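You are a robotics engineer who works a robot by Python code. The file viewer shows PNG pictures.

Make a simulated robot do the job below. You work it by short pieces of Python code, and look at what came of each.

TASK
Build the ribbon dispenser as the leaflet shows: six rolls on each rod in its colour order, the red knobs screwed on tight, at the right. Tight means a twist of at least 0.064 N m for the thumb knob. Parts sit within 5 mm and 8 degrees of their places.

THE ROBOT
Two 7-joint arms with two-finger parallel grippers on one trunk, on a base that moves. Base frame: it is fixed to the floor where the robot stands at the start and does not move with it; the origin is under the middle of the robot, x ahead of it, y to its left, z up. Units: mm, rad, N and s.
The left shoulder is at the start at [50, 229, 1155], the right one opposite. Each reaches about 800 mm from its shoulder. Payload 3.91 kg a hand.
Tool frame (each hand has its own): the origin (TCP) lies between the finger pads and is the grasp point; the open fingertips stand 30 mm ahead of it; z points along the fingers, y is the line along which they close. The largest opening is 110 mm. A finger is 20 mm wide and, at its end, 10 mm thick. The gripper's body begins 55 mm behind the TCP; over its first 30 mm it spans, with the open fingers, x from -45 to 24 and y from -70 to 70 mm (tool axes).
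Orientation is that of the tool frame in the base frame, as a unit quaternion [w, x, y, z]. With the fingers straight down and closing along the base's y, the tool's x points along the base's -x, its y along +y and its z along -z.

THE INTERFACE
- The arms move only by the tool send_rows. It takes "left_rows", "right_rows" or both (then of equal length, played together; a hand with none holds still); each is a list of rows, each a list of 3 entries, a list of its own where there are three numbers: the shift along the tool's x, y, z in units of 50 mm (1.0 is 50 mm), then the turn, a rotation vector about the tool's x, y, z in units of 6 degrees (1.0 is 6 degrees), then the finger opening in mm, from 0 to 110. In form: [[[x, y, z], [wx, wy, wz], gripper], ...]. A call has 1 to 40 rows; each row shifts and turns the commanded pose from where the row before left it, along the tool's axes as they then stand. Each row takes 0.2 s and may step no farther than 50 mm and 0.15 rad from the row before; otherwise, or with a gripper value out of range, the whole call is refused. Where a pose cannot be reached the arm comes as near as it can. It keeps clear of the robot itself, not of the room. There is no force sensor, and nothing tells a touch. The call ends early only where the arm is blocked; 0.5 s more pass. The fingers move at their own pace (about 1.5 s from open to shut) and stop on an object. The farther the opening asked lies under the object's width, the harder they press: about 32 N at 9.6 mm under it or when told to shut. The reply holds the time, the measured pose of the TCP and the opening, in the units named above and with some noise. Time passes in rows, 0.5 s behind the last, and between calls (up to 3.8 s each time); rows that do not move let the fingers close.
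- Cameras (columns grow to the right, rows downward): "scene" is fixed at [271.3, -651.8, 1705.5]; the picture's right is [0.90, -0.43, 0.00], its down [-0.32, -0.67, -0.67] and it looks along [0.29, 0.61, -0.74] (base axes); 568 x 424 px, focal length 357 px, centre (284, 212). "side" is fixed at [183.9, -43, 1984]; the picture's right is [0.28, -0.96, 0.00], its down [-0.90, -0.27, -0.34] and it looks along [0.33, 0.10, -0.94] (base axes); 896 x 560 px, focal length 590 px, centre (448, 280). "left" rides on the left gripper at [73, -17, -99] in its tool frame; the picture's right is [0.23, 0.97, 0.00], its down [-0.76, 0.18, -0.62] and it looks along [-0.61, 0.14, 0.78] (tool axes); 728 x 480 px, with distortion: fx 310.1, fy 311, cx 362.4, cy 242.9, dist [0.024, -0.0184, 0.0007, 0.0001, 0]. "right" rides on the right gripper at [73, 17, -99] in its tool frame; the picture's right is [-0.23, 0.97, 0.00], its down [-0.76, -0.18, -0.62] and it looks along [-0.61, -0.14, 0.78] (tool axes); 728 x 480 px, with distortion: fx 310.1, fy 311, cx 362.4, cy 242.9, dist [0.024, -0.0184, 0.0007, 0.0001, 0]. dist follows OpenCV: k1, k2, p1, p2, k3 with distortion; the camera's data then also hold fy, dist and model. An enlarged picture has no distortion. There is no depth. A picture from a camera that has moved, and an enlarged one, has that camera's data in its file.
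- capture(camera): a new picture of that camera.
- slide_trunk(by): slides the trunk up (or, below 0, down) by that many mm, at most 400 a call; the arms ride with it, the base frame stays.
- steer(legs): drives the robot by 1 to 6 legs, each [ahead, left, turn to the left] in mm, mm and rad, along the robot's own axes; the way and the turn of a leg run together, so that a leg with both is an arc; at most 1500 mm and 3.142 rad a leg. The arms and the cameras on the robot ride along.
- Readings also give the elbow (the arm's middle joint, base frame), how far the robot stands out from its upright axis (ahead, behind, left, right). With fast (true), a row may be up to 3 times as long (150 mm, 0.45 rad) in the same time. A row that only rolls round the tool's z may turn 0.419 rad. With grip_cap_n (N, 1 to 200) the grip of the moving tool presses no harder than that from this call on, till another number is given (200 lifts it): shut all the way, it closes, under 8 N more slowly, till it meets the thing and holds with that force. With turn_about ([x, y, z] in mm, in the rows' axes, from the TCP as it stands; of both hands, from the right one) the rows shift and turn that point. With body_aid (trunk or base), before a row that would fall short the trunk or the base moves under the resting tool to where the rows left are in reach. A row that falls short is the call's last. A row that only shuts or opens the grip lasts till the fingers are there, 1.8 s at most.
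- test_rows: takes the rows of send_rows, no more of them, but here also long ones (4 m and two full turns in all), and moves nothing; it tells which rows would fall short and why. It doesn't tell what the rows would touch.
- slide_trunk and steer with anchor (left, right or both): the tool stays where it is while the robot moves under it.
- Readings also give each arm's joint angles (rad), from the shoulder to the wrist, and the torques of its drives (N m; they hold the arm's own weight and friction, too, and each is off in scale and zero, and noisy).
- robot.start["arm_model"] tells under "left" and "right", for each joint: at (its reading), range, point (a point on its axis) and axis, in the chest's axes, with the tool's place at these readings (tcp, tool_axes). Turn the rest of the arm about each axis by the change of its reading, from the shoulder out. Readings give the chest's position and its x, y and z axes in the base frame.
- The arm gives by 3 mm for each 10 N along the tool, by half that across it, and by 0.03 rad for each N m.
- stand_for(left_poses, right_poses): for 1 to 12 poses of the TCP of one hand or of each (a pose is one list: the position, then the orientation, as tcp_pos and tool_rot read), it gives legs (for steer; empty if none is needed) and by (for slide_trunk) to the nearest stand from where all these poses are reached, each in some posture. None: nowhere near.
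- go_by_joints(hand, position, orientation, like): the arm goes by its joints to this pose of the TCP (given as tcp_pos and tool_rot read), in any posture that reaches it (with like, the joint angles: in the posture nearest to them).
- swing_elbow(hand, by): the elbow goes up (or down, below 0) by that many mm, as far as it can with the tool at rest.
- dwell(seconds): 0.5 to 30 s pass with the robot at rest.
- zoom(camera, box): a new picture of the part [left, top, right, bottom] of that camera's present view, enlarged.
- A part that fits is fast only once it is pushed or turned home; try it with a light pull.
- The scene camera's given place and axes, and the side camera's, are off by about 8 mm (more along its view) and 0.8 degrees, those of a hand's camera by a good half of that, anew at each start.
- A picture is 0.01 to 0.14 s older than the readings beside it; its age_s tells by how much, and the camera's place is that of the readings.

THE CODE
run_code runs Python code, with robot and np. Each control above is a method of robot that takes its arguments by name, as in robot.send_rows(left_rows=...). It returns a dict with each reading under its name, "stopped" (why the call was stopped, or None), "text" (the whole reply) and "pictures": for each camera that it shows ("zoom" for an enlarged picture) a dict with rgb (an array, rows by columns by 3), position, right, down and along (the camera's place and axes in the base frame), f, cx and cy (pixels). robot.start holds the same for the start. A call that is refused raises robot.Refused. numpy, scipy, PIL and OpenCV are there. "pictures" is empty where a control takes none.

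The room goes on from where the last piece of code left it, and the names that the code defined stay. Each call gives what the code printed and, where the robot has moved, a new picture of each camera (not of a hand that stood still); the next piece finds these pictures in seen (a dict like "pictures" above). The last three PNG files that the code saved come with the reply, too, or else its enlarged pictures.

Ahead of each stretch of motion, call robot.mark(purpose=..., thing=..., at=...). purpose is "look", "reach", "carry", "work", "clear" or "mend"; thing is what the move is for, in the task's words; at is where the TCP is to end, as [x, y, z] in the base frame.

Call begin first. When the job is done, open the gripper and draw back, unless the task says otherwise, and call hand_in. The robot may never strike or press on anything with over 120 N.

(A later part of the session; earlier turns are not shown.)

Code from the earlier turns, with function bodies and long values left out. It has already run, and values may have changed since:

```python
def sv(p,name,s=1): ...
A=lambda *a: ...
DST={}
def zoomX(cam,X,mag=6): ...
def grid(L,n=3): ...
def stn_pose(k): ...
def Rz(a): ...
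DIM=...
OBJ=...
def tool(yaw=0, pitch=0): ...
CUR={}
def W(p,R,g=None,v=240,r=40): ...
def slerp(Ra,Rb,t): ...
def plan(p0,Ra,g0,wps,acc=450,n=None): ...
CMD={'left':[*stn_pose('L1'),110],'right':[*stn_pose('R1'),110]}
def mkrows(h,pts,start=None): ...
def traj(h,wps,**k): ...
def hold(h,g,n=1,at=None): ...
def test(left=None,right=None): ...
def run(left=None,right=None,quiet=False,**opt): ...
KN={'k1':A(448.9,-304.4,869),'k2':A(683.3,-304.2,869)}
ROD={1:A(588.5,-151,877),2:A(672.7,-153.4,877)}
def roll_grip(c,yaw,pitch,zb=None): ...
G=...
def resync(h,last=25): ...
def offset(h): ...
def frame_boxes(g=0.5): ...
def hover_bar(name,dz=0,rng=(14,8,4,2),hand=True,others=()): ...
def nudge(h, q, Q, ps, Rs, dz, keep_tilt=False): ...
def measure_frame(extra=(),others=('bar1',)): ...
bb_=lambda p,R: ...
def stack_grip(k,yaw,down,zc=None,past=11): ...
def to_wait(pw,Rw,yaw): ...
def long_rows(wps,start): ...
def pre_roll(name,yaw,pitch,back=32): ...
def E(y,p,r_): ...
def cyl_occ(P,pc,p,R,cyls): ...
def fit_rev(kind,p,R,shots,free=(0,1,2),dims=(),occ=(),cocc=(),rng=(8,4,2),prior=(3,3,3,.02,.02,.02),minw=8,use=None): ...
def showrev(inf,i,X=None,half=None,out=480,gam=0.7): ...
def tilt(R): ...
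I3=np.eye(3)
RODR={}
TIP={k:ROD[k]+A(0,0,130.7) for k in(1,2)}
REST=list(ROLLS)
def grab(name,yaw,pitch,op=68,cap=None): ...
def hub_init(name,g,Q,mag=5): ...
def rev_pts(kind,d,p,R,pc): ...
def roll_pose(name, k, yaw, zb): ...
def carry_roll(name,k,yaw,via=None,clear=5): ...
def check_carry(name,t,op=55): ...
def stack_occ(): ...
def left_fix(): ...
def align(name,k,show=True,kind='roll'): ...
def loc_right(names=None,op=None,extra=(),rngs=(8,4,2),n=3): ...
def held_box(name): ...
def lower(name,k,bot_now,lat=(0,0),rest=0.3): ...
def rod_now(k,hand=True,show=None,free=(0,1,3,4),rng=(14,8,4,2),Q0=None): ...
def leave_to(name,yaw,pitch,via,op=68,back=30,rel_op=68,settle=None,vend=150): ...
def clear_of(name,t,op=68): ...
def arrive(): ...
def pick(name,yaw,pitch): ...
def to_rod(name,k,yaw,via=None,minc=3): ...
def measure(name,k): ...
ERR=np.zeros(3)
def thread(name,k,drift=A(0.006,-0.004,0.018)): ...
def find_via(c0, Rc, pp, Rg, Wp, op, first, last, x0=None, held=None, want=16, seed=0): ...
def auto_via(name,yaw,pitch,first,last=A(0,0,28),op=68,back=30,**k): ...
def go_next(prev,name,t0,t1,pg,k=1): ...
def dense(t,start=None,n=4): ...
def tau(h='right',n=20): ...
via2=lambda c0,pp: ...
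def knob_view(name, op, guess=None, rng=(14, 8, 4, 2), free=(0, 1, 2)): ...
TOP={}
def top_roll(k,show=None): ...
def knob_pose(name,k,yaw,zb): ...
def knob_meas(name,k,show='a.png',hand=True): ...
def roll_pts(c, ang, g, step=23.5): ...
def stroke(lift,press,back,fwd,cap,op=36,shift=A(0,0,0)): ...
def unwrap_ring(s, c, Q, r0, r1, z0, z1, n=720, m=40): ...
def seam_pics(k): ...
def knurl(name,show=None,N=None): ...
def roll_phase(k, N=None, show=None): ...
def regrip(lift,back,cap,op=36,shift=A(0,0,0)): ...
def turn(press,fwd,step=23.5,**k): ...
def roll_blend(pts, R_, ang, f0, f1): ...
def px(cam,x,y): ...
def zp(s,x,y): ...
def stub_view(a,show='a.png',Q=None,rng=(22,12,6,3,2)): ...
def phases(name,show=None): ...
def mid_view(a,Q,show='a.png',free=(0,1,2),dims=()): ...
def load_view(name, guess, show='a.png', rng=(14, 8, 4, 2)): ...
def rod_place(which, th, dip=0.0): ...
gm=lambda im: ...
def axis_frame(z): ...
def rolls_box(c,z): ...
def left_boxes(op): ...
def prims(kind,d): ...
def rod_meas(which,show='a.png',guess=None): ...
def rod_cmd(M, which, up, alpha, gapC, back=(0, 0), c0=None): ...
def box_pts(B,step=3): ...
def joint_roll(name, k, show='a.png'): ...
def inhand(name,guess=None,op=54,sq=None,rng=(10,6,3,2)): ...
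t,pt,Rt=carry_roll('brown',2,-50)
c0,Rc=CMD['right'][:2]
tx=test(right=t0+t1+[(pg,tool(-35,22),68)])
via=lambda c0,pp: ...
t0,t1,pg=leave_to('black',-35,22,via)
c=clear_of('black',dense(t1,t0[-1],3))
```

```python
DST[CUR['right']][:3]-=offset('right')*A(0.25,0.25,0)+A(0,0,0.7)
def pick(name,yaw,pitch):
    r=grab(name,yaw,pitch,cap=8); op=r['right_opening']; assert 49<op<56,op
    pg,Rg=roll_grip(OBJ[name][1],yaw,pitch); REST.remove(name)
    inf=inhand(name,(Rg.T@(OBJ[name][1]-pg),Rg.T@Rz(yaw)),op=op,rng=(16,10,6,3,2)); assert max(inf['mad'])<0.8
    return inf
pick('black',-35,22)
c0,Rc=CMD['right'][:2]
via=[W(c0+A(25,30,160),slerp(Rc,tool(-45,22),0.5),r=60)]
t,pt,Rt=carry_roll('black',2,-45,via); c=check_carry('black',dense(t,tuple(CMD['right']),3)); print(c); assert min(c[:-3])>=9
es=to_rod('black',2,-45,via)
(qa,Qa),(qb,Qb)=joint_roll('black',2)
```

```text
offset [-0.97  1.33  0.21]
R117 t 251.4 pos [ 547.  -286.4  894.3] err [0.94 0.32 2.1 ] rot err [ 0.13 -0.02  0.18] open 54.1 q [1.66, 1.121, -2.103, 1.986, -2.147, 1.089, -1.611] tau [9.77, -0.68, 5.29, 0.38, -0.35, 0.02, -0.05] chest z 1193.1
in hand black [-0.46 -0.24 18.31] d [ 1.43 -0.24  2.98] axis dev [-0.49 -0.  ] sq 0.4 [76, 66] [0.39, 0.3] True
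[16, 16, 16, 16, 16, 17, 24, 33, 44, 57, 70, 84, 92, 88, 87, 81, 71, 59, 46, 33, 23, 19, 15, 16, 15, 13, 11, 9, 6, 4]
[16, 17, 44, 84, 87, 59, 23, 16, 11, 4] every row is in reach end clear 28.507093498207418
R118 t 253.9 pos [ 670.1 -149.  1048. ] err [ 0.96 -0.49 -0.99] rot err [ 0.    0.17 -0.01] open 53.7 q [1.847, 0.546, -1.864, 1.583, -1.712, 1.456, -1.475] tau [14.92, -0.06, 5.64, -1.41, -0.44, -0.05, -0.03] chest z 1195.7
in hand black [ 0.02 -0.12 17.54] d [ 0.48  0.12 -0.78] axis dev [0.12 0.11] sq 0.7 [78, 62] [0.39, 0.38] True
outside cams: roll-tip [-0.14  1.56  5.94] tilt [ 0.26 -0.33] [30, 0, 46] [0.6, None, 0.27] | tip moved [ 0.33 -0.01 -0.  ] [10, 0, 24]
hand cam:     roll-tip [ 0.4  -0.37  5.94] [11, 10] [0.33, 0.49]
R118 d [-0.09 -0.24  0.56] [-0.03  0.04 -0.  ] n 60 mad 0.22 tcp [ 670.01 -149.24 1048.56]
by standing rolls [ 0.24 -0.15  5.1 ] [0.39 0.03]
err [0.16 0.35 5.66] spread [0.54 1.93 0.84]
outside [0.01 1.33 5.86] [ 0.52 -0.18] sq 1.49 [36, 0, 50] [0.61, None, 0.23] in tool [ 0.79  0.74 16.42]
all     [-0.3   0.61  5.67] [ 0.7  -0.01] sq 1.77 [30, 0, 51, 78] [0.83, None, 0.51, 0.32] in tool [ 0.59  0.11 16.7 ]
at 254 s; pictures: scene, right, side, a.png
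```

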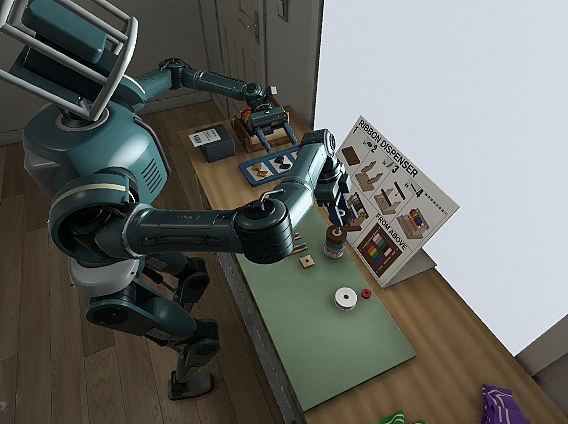

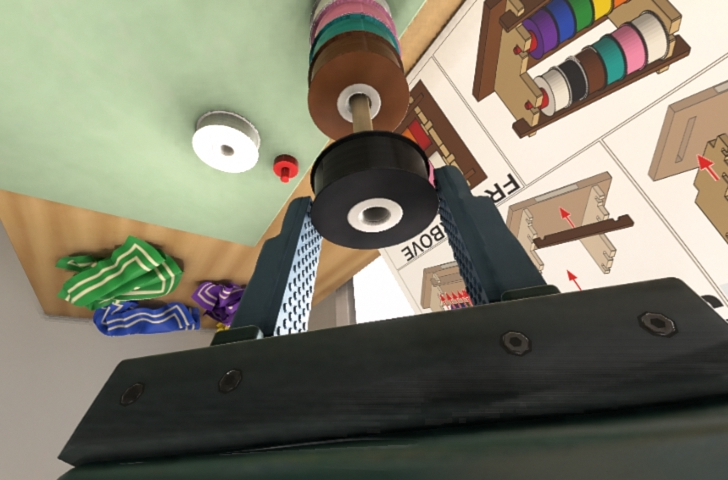

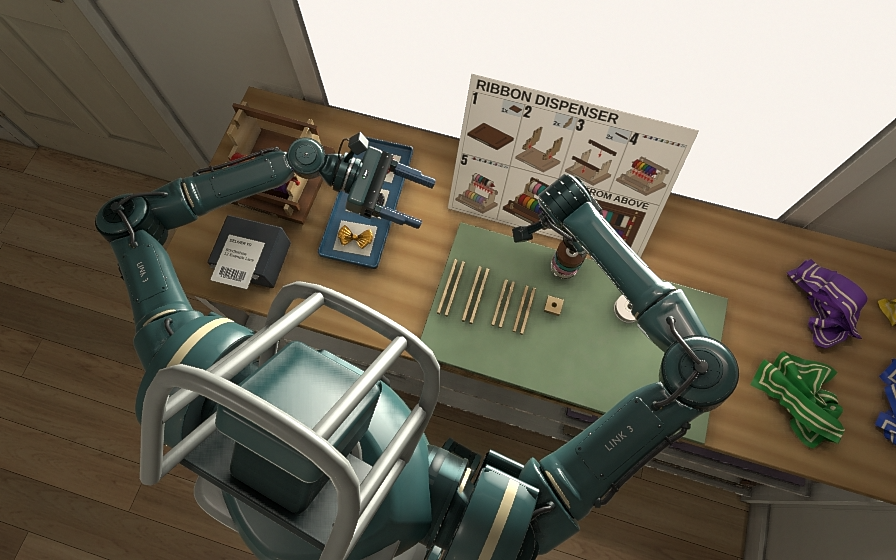

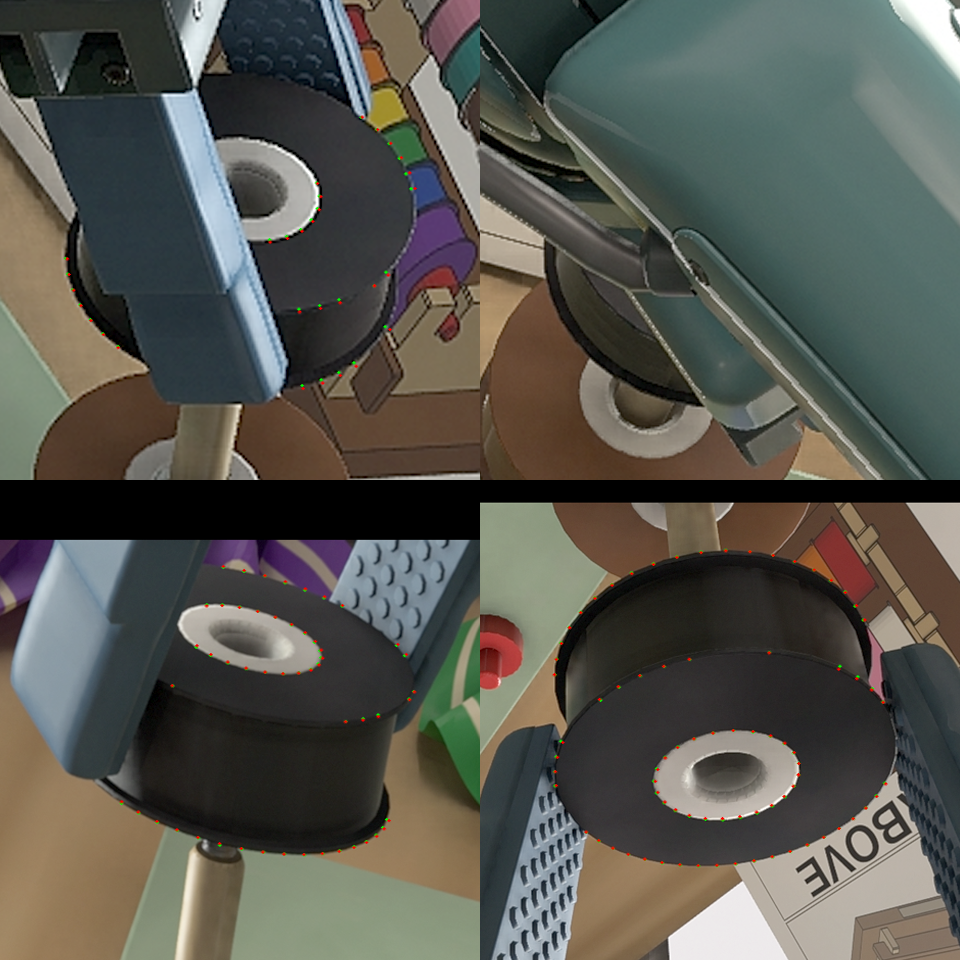

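```python
ERR[:]=A(-0.15,0.7,5.7)
q=thread('black',2,drift=A(0.0,0.0,0.012))
c0,Rc=CMD['right'][:2]
via=lambda c0,pp:[(c0-Rc[:,2]*42+A(-8,8,0),0,68,22),(A(590,-160,1035),0.3,68,45),(A(600,-265,990),0.8,68,40),(pp+A(0,0,28),1,68,22)]
t0,t1,pg=leave_to('white1',-35,22,via)
c=clear_of('white1',dense(t1,t0[-1],3)); print(c); tx=test(right=t0+t1+[(pg,tool(-35,22),68)]); print(tx)
```

```text
R119 t 255.4 pos [ 668.1 -149.6  992.3] err [-0.89 -0.32 -0.01] rot err [-0.2  -0.01 -0.06] open 53.7 q [1.751, 0.545, -1.908, 1.597, -1.801, 1.372, -1.419] tau [13.51, -0.17, 5.16, -0.72, -0.27, -0.03, 0.04] chest z 1195.8
in hand black [ 1.92  0.29 14.63] d [ 1.9   0.4  -2.91] axis dev [ 0.83 -0.09] sq 0.7 [69, 51] [0.49, 0.47] True
roll over its place [-1.94  0.88 -0.87] [0.34 0.51] [37, 0, 32] [0.43, None, 0.35]
[5, 5, 5, 6, 11, 17, 19, 17, 19, 18, 22, 26, 23, 24, 31, 39, 44, 52, 56, 54, 50, 48, 43, 36, 34, 32, 31]
every row is in reach
at 255 s; pictures: scene, right, side, b.png
```

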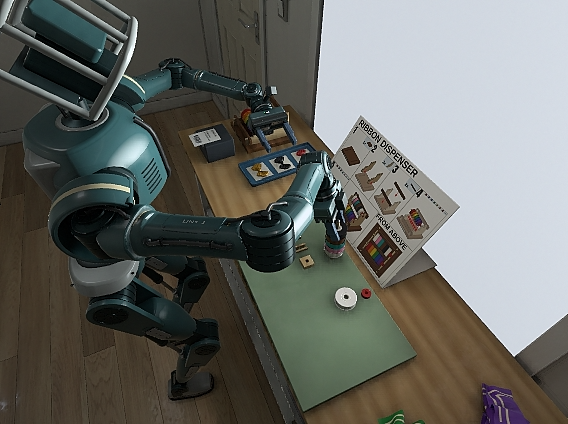

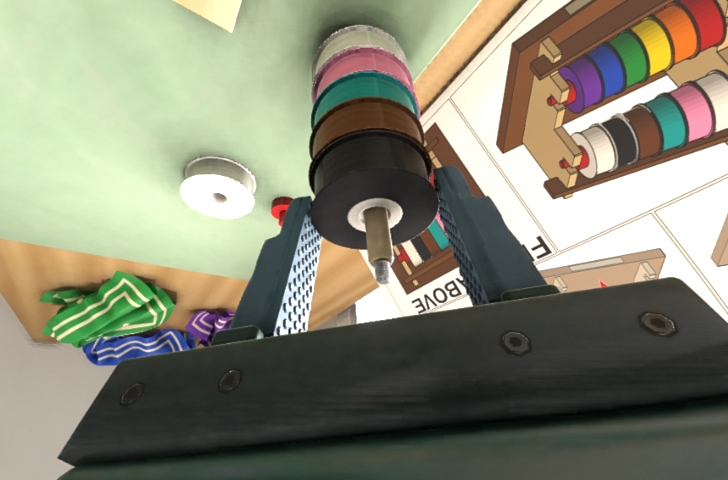

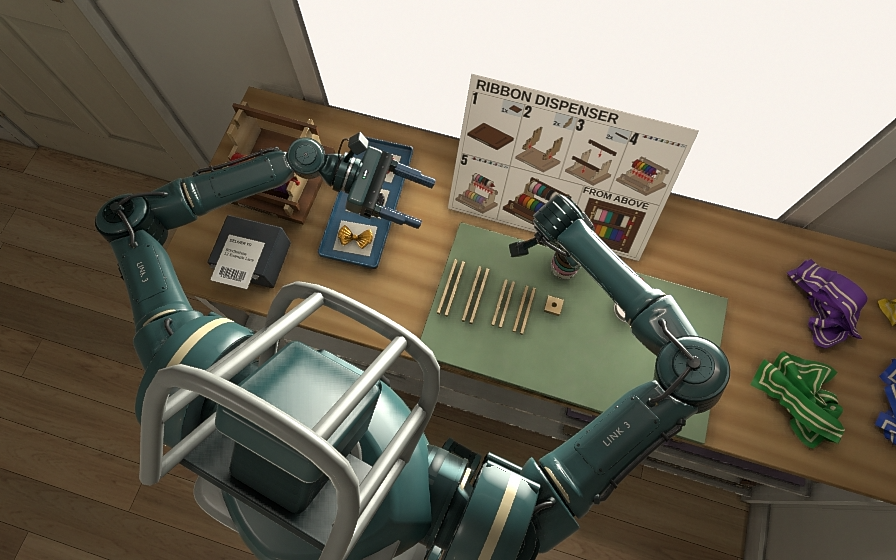

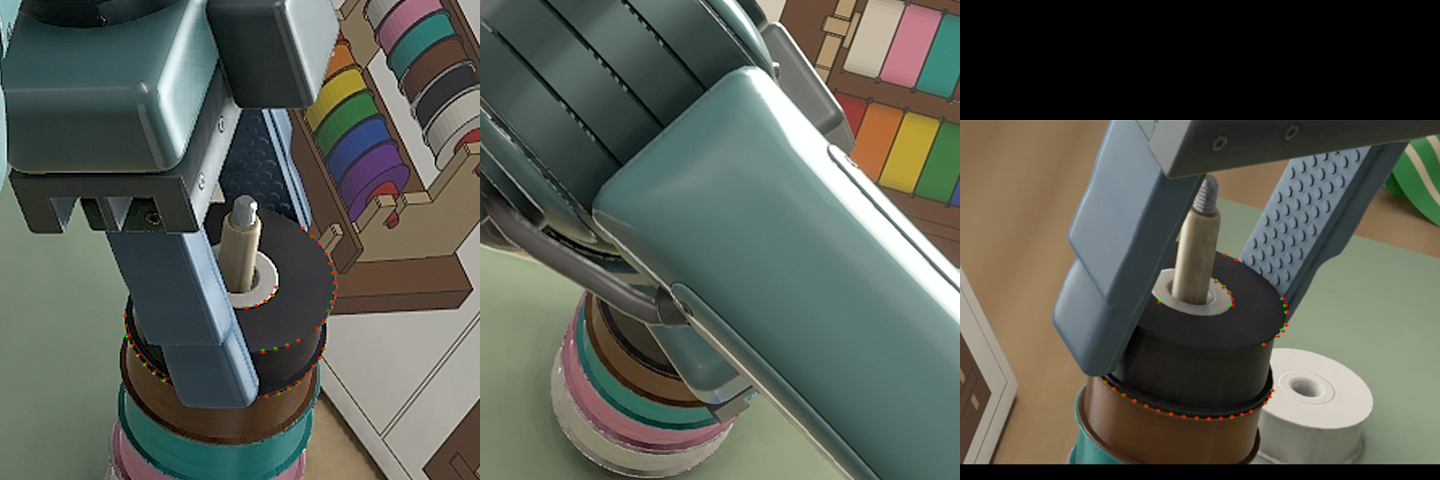

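```python
t0,t1,pg=leave_to('white1',-35,22,via,settle=A(1.4,-0.6,0))
go_next('black','white1',t0,t1,pg,2)
```

```text
R121 t 258.4 pos [ 621.8 -293.2  923.6] err [ 3.14 -0.89  1.19] rot err [0.07 0.23 0.26] open 68.5 q [1.689, 0.956, -2.033, 1.721, -1.957, 1.093, -1.775] tau [11.79, -0.62, 5.51, -0.07, -0.42, -0.04, -0.04] chest z 1192.8
R121 d [-0.96  0.76  0.56] [ 0.02  0.04 -0.  ] n 60 mad 0.32 tcp [ 620.84 -292.44  924.16]
offset [ 2.18 -0.13  1.75]
rod 2 tip off [ 0.08  0.01 -0.  ] tilt [-0.04 -0.04] [0, 37, 35] [None, 0.33, 0.43]
at 258 s; pictures: scene, right, side, c.png
```

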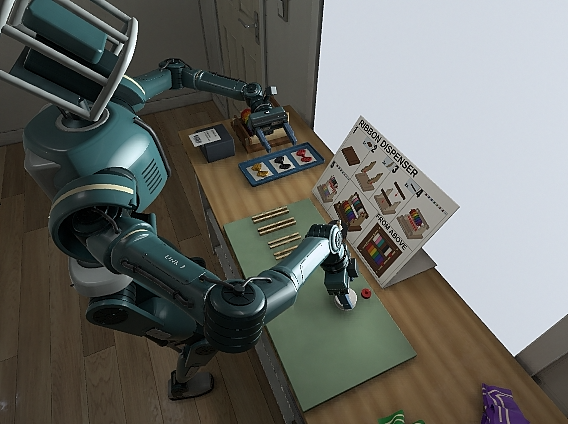

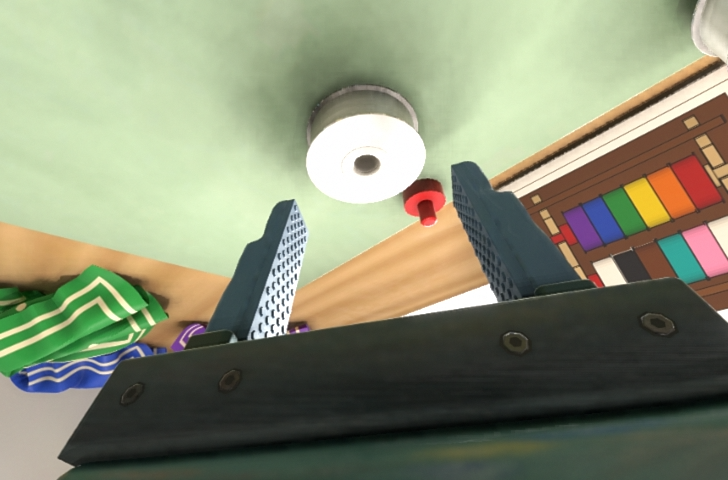

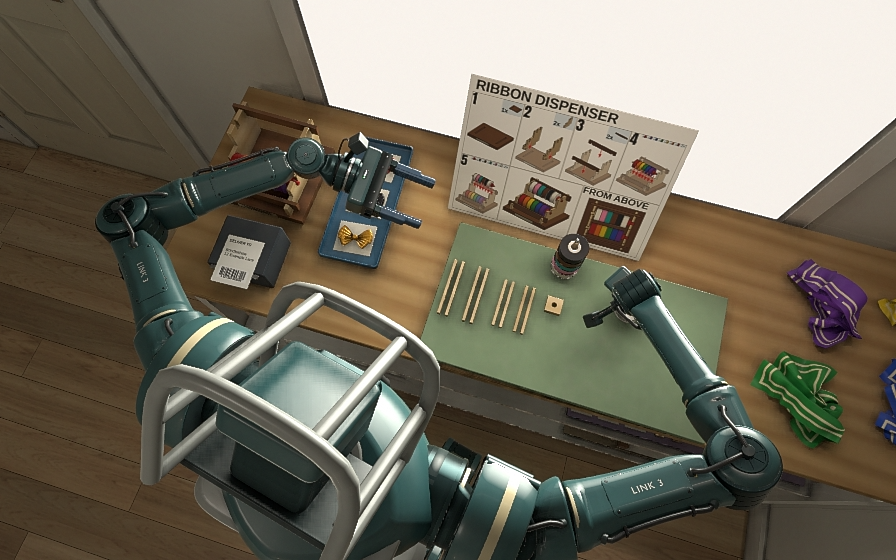

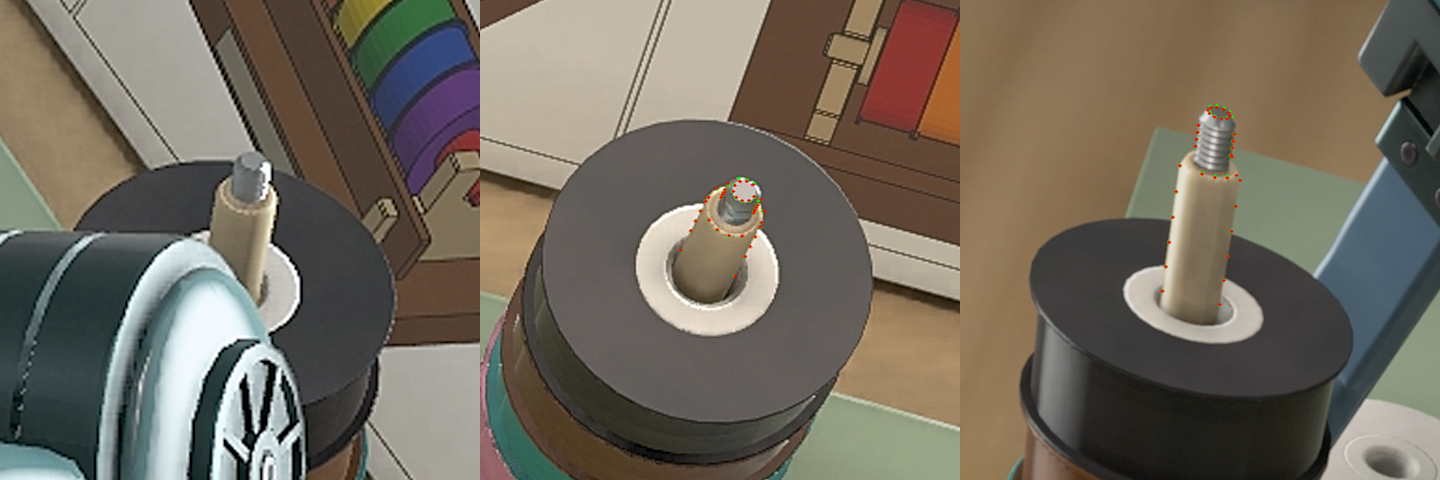

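```python
DST[CUR['right']][:3]-=offset('right')*A(0.25,0.25,0)+A(0,0,0.7)
pick('white1',-35,22)
c0,Rc=CMD['right'][:2]
via=[W(c0+A(5,20,165),slerp(Rc,tool(-45,22),0.5),r=55)]
t,pt,Rt=carry_roll('white1',2,-45,via); c=check_carry('white1',dense(t,tuple(CMD['right']),3)); print(c); assert min(c[:-3])>=9
es=to_rod('white1',2,-45,via)
(qa,Qa),(qb,Qb)=joint_roll('white1',2)
```

```text
offset [ 1.64 -0.1   1.05]
R122 t 261.0 pos [ 618.  -295.1  889.4] err [ 0.98 -2.89 -1.96] rot err [-0.02  0.26  0.13] open 53.7 q [1.62, 0.941, -2.047, 1.691, -2.014, 1.03, -1.74] tau [12.1, -0.07, 5.63, -0.2, -0.34, -0.11, -0.05] chest z 1192.8
in hand white1 [-2.69 -0.18 15.07] d [-0.81 -0.18 -0.29] axis dev [-0.51 -0.14] sq 0.7 [84, 69] [0.25, 0.22] True
[19, 19, 19, 19, 19, 22, 30, 42, 53, 62, 67, 70, 66, 62, 62, 54, 42, 31, 22, 18, 17, 16, 14, 12, 9, 7, 4]
[19, 22, 53, 70, 62, 31, 17, 12, 4] every row is in reach end clear 28.730941976910223
R123 t 263.2 pos [ 666.4 -149.9 1044.8] err [-1.88 -1.93 -0.35] rot err [-0.06 -0.24  0.12] open 53.3 q [1.857, 0.555, -1.88, 1.609, -1.712, 1.443, -1.459] tau [14.18, -0.41, 5.74, -1.07, -0.47, -0.04, -0.04] chest z 1192.3
in hand white1 [-2.62 -0.17 15.15] d [0.07 0.01 0.08] axis dev [-0.52 -0.04] sq 1.1 [82, 67] [0.39, 0.23] True
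outside cams: roll-tip [-2.49  0.5   6.51] tilt [-0.41  0.04] [35, 0, 52] [0.52, None, 0.26] | tip moved [ 0.26 -0.11 -0.  ] [0, 0, 17]
hand cam:     roll-tip [-1.77 -0.86  6.51] [2, 2] [0.25, 0.19]
nothing in view
err [-2.13 -0.18  6.51] spread [0.72 1.36 0.  ]
outside [-2.39  0.29  6.47] [-0.19  0.04] sq 1.77 [36, 0, 50] [0.44, None, 0.21] in tool [-2.61 -0.29 15.19]
all     [-2.23  0.43  6.53] [-0.36  0.02] sq 1.15 [35, 0, 51, 80] [0.6, None, 0.25, 0.39] in tool [-2.61 -0.13 15.13]
at 263 s; pictures: scene, right, side, a.png
```

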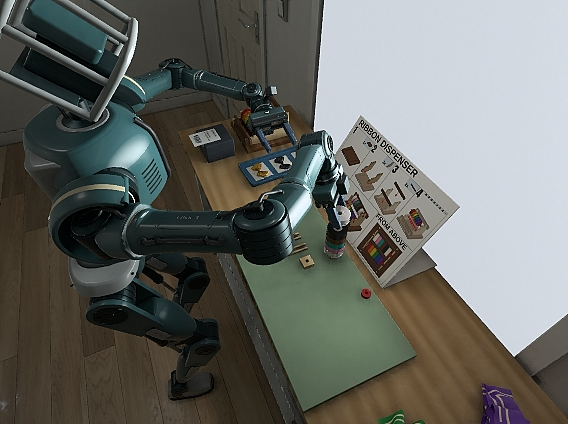

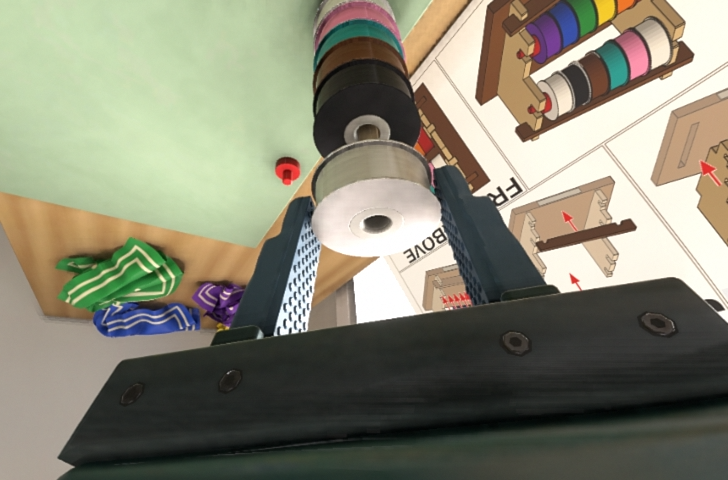

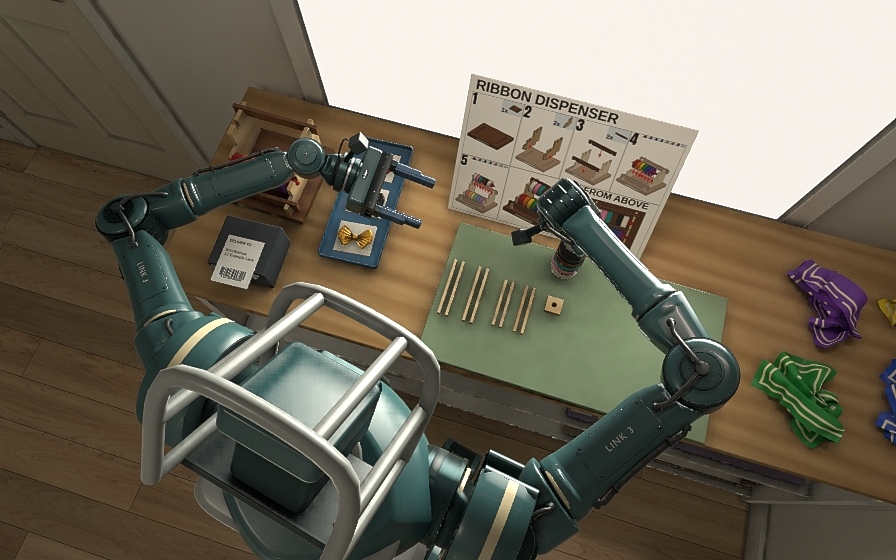

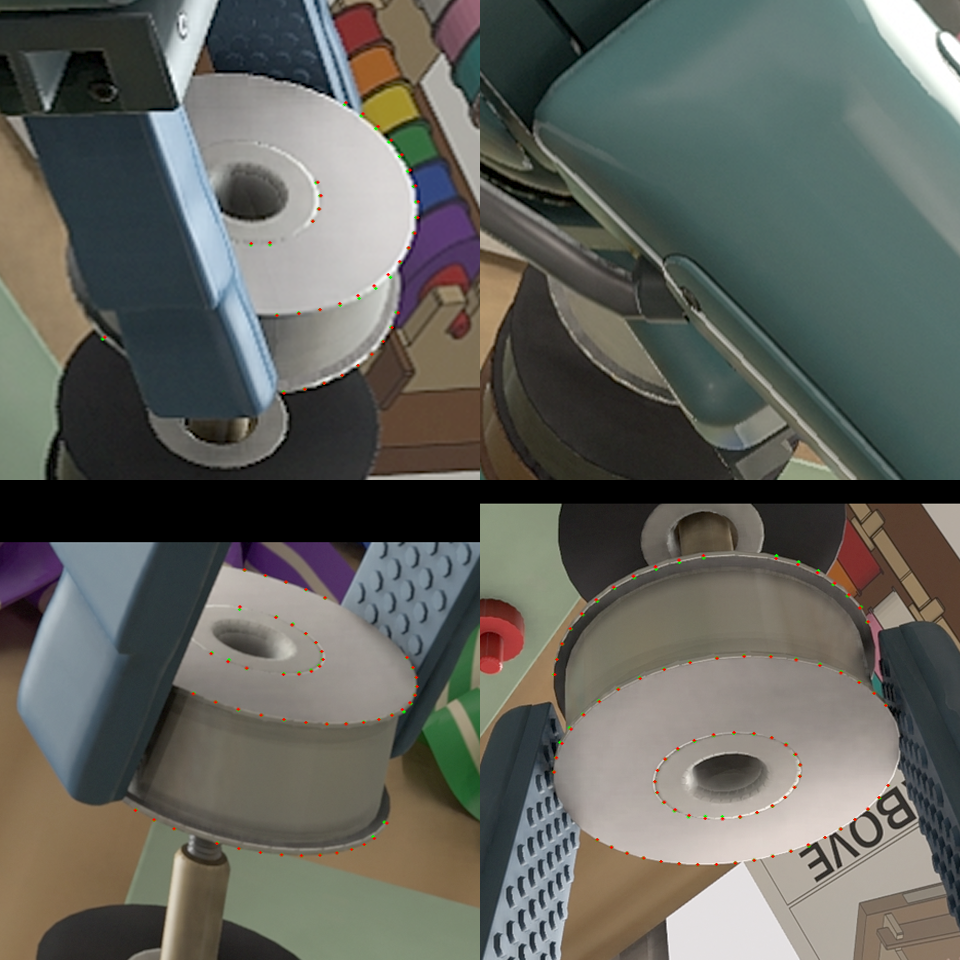

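```python
ERR[:]=A(-2.15,0.2,6.5)
q=thread('white1',2,drift=A(0.0,0.0,0.02))
c0,Rc=CMD['right'][:2]
via=lambda c0,pp:[(c0-Rc[:,2]*42,0,68,20),(A(655,-235,1052),0.35,68,40),(A(680,-295,985),0.85,42,35),(pp+A(0,0,28),1,42,20)]
t0,t1,pg=leave_to('k2',-25,0,via,op=42,back=20)
c=clear_of('k2',dense(t1,t0[-1],3)); print(c); tx=test(right=t0+t1+[(pg,tool(-25,0),42)]); print(tx)
pt=A(TIP[2][0],TIP[2][1],1034)
for y0 in(25,15,5):
    t=plan(c0,Rc,0,[W(pt,tool(y0,0))],n=10); t+=roll_pts(t[-1],325,0)
    print(y0,robot.test_rows(right_rows=mkrows('right',t))['text'])
```

```text
R124 t 264.8 pos [ 669.  -146.9 1008.4] err [-1.35  1.28  0.68] rot err [-0.23 -0.3   0.21] open 53.3 q [1.791, 0.541, -1.908, 1.599, -1.772, 1.388, -1.429] tau [13.38, -0.37, 5.09, -0.85, -0.24, -0.12, -0.01] chest z 1192.4
in hand white1 [-2.08 -0.11 14.36] d [ 0.54  0.06 -0.79] axis dev [ 0.37 -0.03] sq 1.1 [81, 66] [0.34, 0.22] True
roll over its place [ 0.47  1.22 -0.86] [-0.28 -0.11] [31, 0, 47] [0.42, None, 0.34]
[4, 4, 4, 5, 9, 15, 15, 10, 8, 12, 19, 20, 32, 42, 49, 55, 59, 55, 50, 48, 49, 49, 50, 48, 47, 45, 44]
every row is in reach
25 every row is in reach
15 every row is in reach
5 every row is in reach
at 265 s; pictures: scene, right, side, b.png
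```

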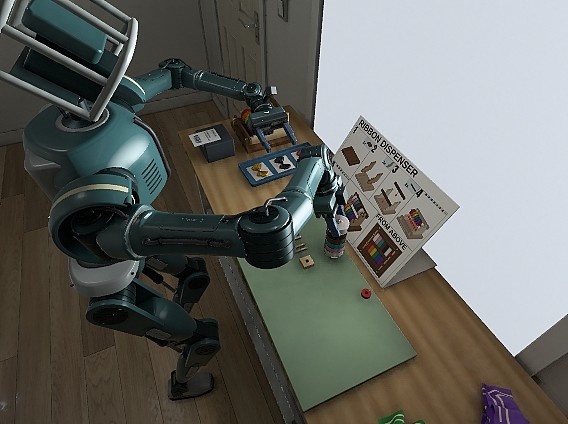

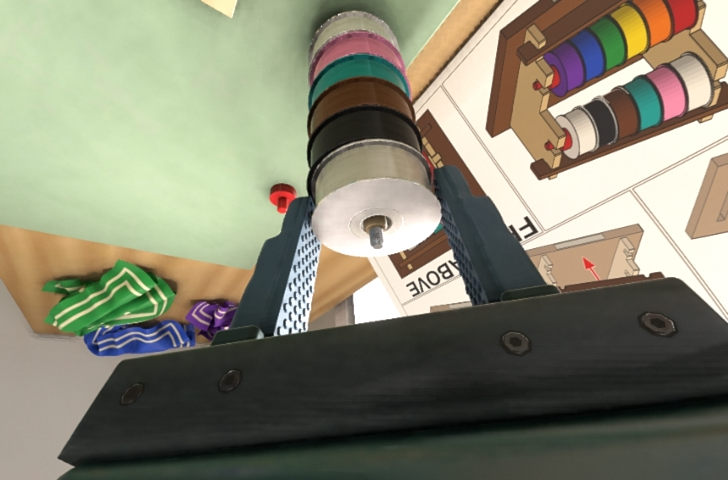

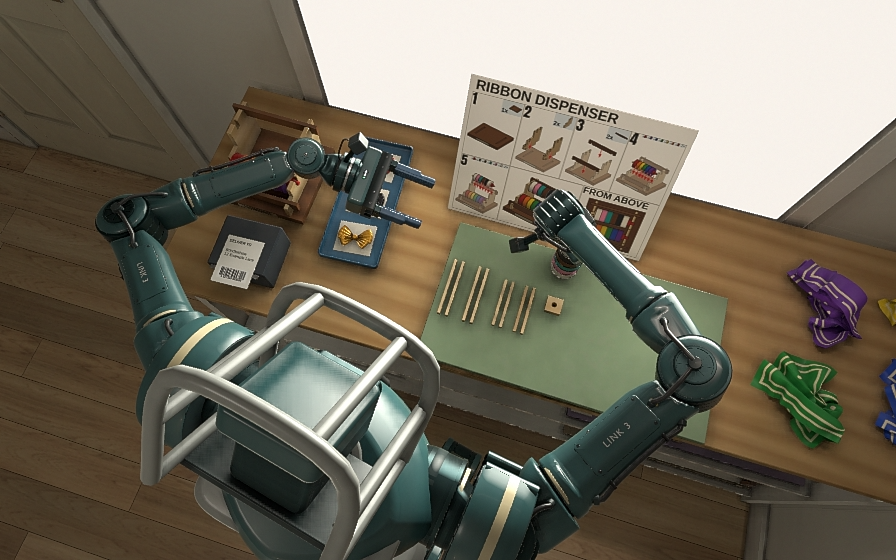

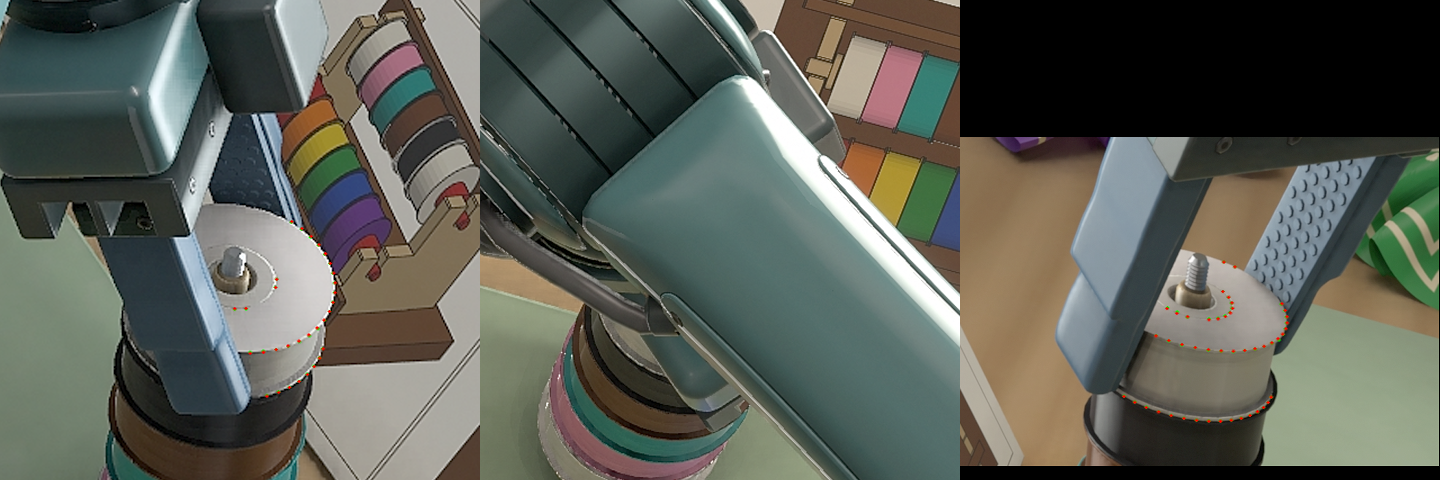

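```python
via=lambda c0,pp:[(c0-Rc[:,2]*56,0,68,22),(A(655,-235,1064),0.35,68,40),(A(680,-295,985),0.85,42,35),(pp+A(0,0,28),1,42,20)]
t0,t1,pg=leave_to('k2',-25,0,via,op=42,back=20,settle=A(-0.3,-0.8,0))
c=clear_of('k2',dense(t1,t0[-1],3)); print(c); assert min(c[6:])>13
go_next('white1','k2',t0,t1,pg,2)
p_,R_=stn_pose(CUR['right'])
q,Q,inf=knob_view('k2',42,(R_.T@(KN['k2']-p_),R_.T),rng=(24,14,8,4,2))
print('knob in base',p_+R_@q-KN['k2'])
sv(showrev(inf,0,half=25,out=640),'a.png')
```

```text
[5, 5, 5, 5, 7, 12, 17, 24, 25, 21, 21, 25, 31, 33, 40, 45, 51, 56, 61, 57, 54, 49, 48, 49, 50, 50, 48, 47, 45, 44]
R126 t 268.3 pos [ 683.4 -308.   909.4] err [-0.64 -3.42 -1.45] rot err [ 0.2  -0.16  0.04] open 44.5 q [1.52, 0.658, -1.841, 0.981, -1.431, 1.295, -2.55] tau [15.31, 0.08, 4.96, -0.38, 0.12, 0.12, -0.05] chest z 1197.2
nothing in view
offset [-0.38 -2.05 -0.87]
rod 2 tip off [ 0.52  0.03 -0.  ] tilt [ 0.21 -0.02] [0, 27, 26] [None, 0.51, 0.46]
knob in tool [-0.7   2.16 40.41] d [-1.26  0.31 -0.72] axis [-0.06  0.25] [82] [0.38]
knob in base [ 1.28 -0.25  0.72]
at 268 s; pictures: scene, right, side, c.png, a.png
```

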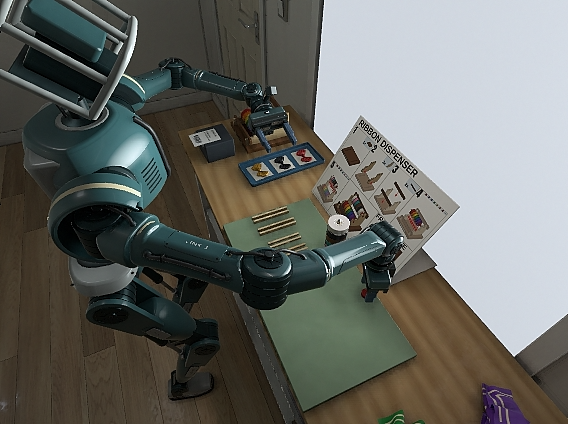

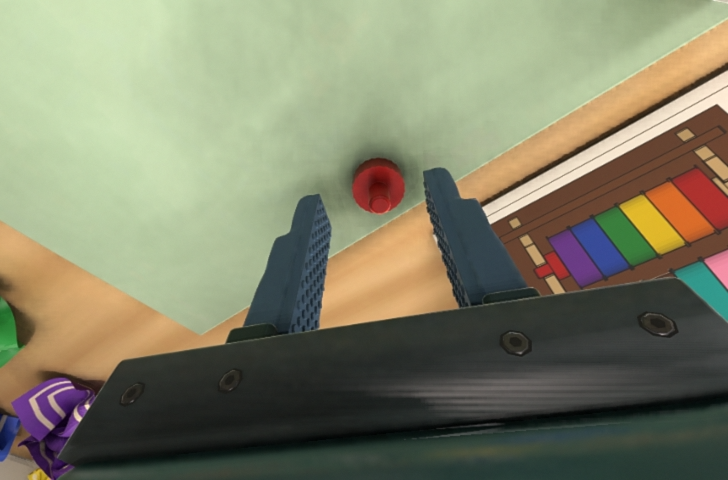

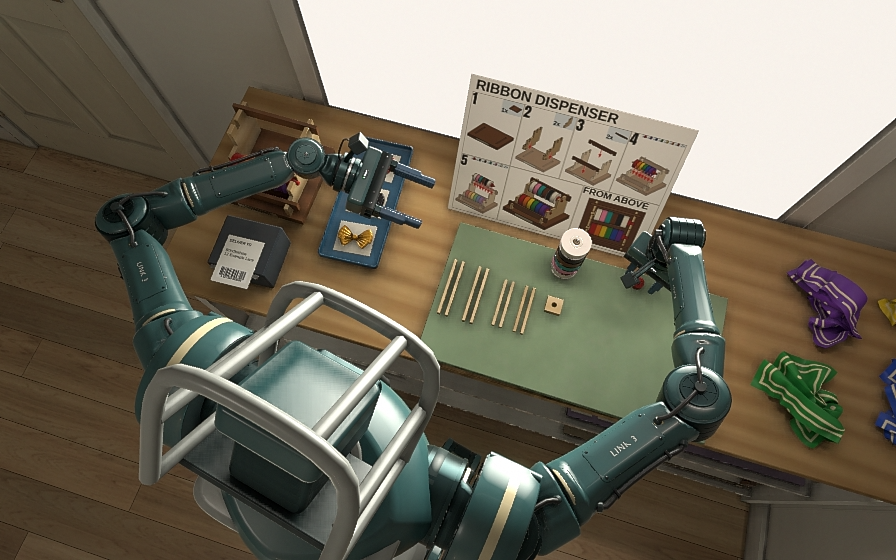

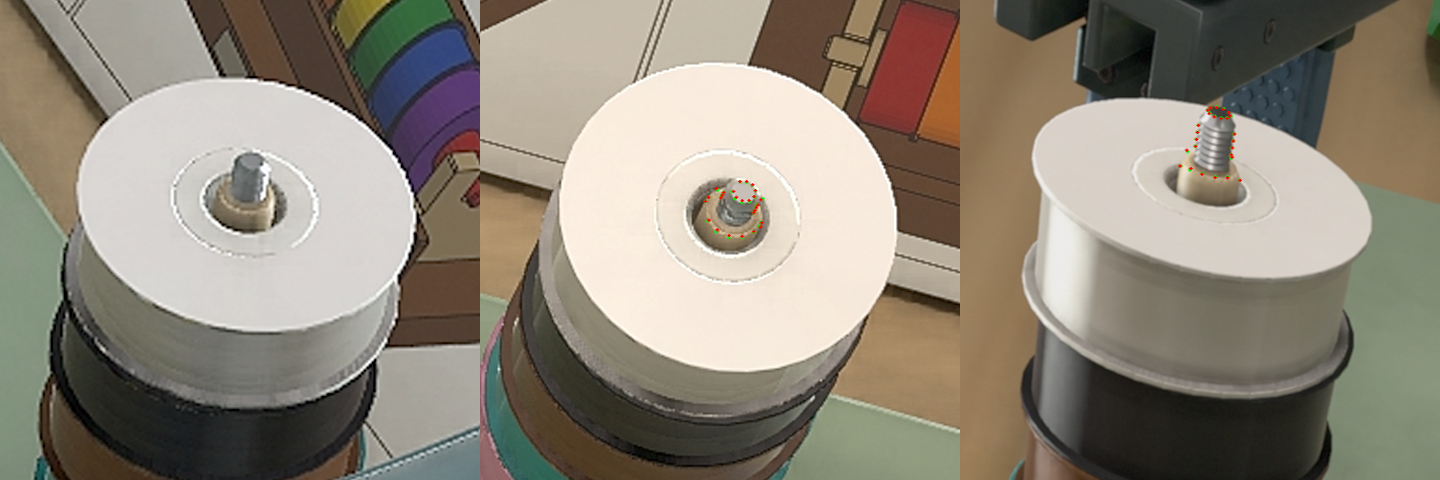

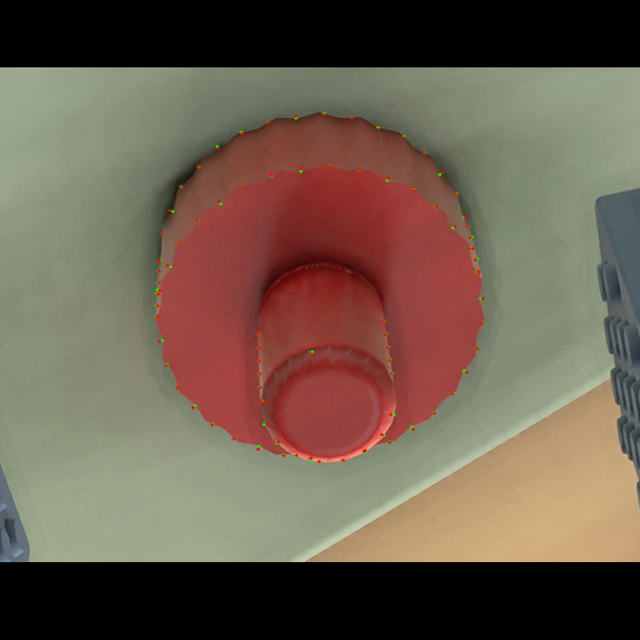

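```python
DST[CUR['right']][:3]-=p_+R_@q-KN['k2']; 
c0,Rc=CMD['right'][:2]
tgt=c0+Rc@A(-0.7*0.7,2.16*0.7,19.3)
t=traj('right',[W(tgt,Rc,v=90)]); t+=hold('right',0,at=t[-1]); r=run(right=t,grip_cap_n=20)
q,Q,inf=knob_view('k2',r['right_opening'],(A(0,0,21.3),Rc.T),free=range(6))
G['k2']=(q,Q); sv(showrev(inf,0,half=25,out=480),'a.png')
RODR[2]=I3; TIP[2]=A(ROD[2][0]+0.2,ROD[2][1]+0.03,TIP[2][2])
X=A(*TIP[2][:2],996.2); sh=[zoomX('scene',X),zoomX('side',X)]; DIM['roll']['sq']=0.
qt,Qt,_,inf=fit_rev('roll',X,I3,sh,free=range(5),cocc=[(ROD[2],I3,[(0,131,6)])],rng=(12,6,3,2),prior=(3,3,3,.005,.005,.005),use=lambda s,P:P[:,2]>-3); TOP[2]=(qt,Qt)
qr,Qr,_,infr=fit_rev('rod',ROD[2],I3,sh,free=(0,1),cocc=stack_occ(),rng=(6,3,2),prior=(1,1,.3,.01,.01,.01),use=lambda s,P:P[:,2]>120)
print('top roll',qt-TIP[2],tilt(Qt),inf['n'],inf['mad'],'stud',qr-ROD[2],infr['n'],infr['mad'])
sv(grid([showrev(inf,0,qt,36),showrev(inf,1,qt,36),showrev(infr,0,TIP[2],12),showrev(infr,1,TIP[2],12)],2),'b.png')
```

```text
R127 t 270.1 pos [ 686.5 -306.7  891. ] err [ 1.38 -3.28 -0.55] rot err [ 0.22 -0.05  0.18] open 24.4 q [1.482, 0.628, -1.84, 0.935, -1.433, 1.269, -2.567] tau [16.01, 0.7, 3.92, -0.46, -0.03, 0.08, -0.04] chest z 1197.2
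knob in tool [ 1.23  0.05 23.22] d [1.23 0.05 1.92] axis [-0.14  0.25] [49] [0.49]
top roll [  0.66   0.53 -11.15] [-0.16 -0.04] [67, 72] [0.14, 0.14] stud [0.12 0.2  0.  ] [27, 29] [0.33, 0.18]
at 270 s; pictures: scene, right, side, a.png, b.png
```

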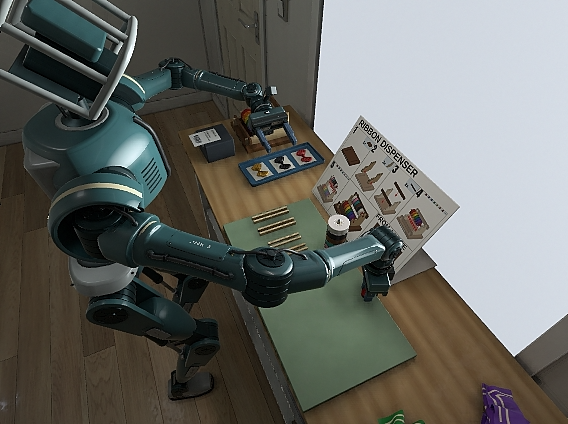

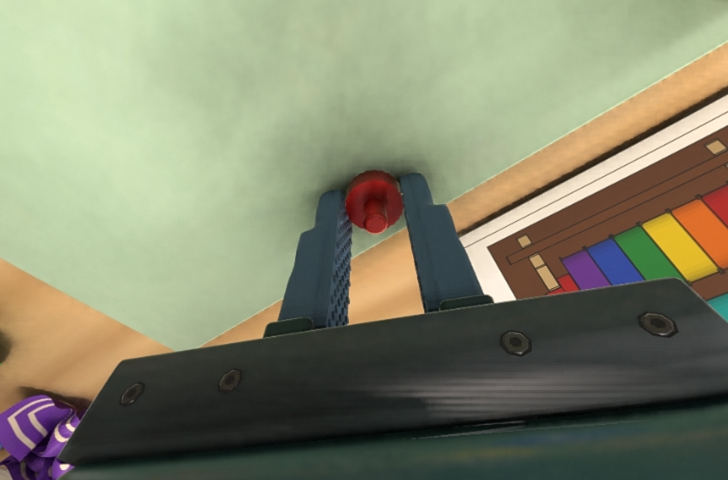

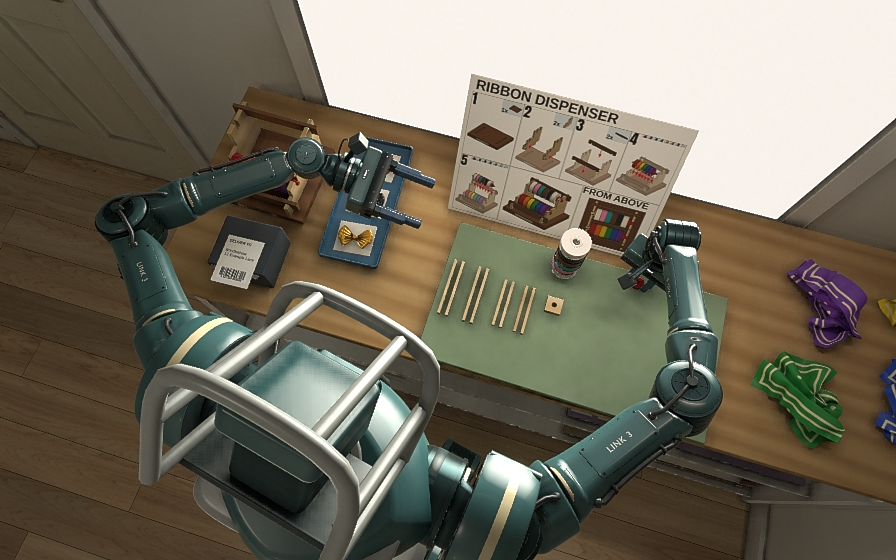

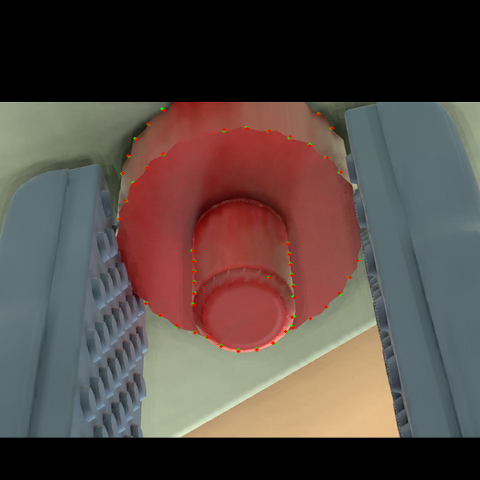

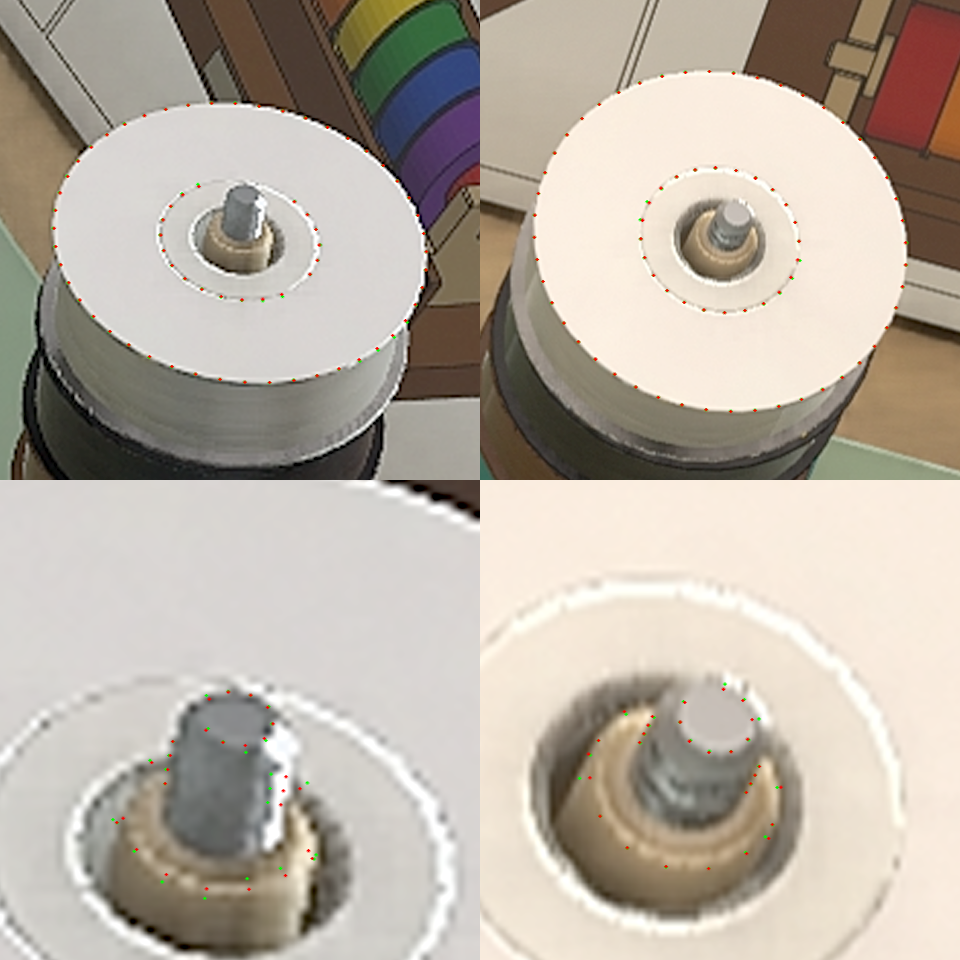

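```python
TIP[2]=A(ROD[2][0]+0.15,ROD[2][1]+0.15,TIP[2][2])
resync('right',last=4); c0,Rc=CMD['right'][:2]
pt,Rt=knob_pose('k2',2,8,TIP[2][2]+5.5)
d=pt-c0
wps=[W(c0+A(0,0,45),Rc,r=25,v=200),W(A(*(c0+d*0.2)[:2],pt[2]+14),slerp(Rc,Rt,0.5),r=60),W(A(*pt[:2],pt[2]+14),Rt,r=13),W(pt,Rt,v=60)]
t=traj('right',wps); c=check_carry('k2',dense(t,tuple(CMD['right']),2),op=25); print(c,len(t)); tx=test(right=t); print(tx); assert min(c[:-3])>11 and 'every' in tx
robot.mark(purpose='carry',thing='red knob',at=(pt-A(0,0,9)).round(1).tolist())
r=run(right=t); print(r["right joints allow a turn about the tool's z of"])
e1,e2=knob_meas('k2',2)
```

```text
[38, 40, 47, 50, 46, 49, 59, 74, 67, 59, 43, 36, 26, 19, 15, 12, 8, 4] 9
every row is in reach
R128 t 272.4 pos [ 675.9 -152.1 1044.2] err [ 0.8   1.42 -1.58] rot err [ 0.02 -0.23  0.26] open 24.4 q [1.777, 0.531, -1.784, 1.299, -1.374, 1.513, -2.695] tau [15.78, -0.74, 5.42, -0.96, -0.03, -0.07, -0.01] chest z 1194.2
[5.934, -0.175]
knob in tool [ 1.17 -0.01 23.49] d [-0.06 -0.06  0.27] axis [0.23 0.28] [59] [0.45]
hand cam: knob bottom - tip [0.03 0.89 4.92] tilt [-0.36  0.23] [35] [0.35]
outside cams: knob bottom - tip [-0.34  0.91  5.27] [42, 33, 21] [0.25, 0.49, 0.26]
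at 272 s; pictures: scene, right, side, a.png
```

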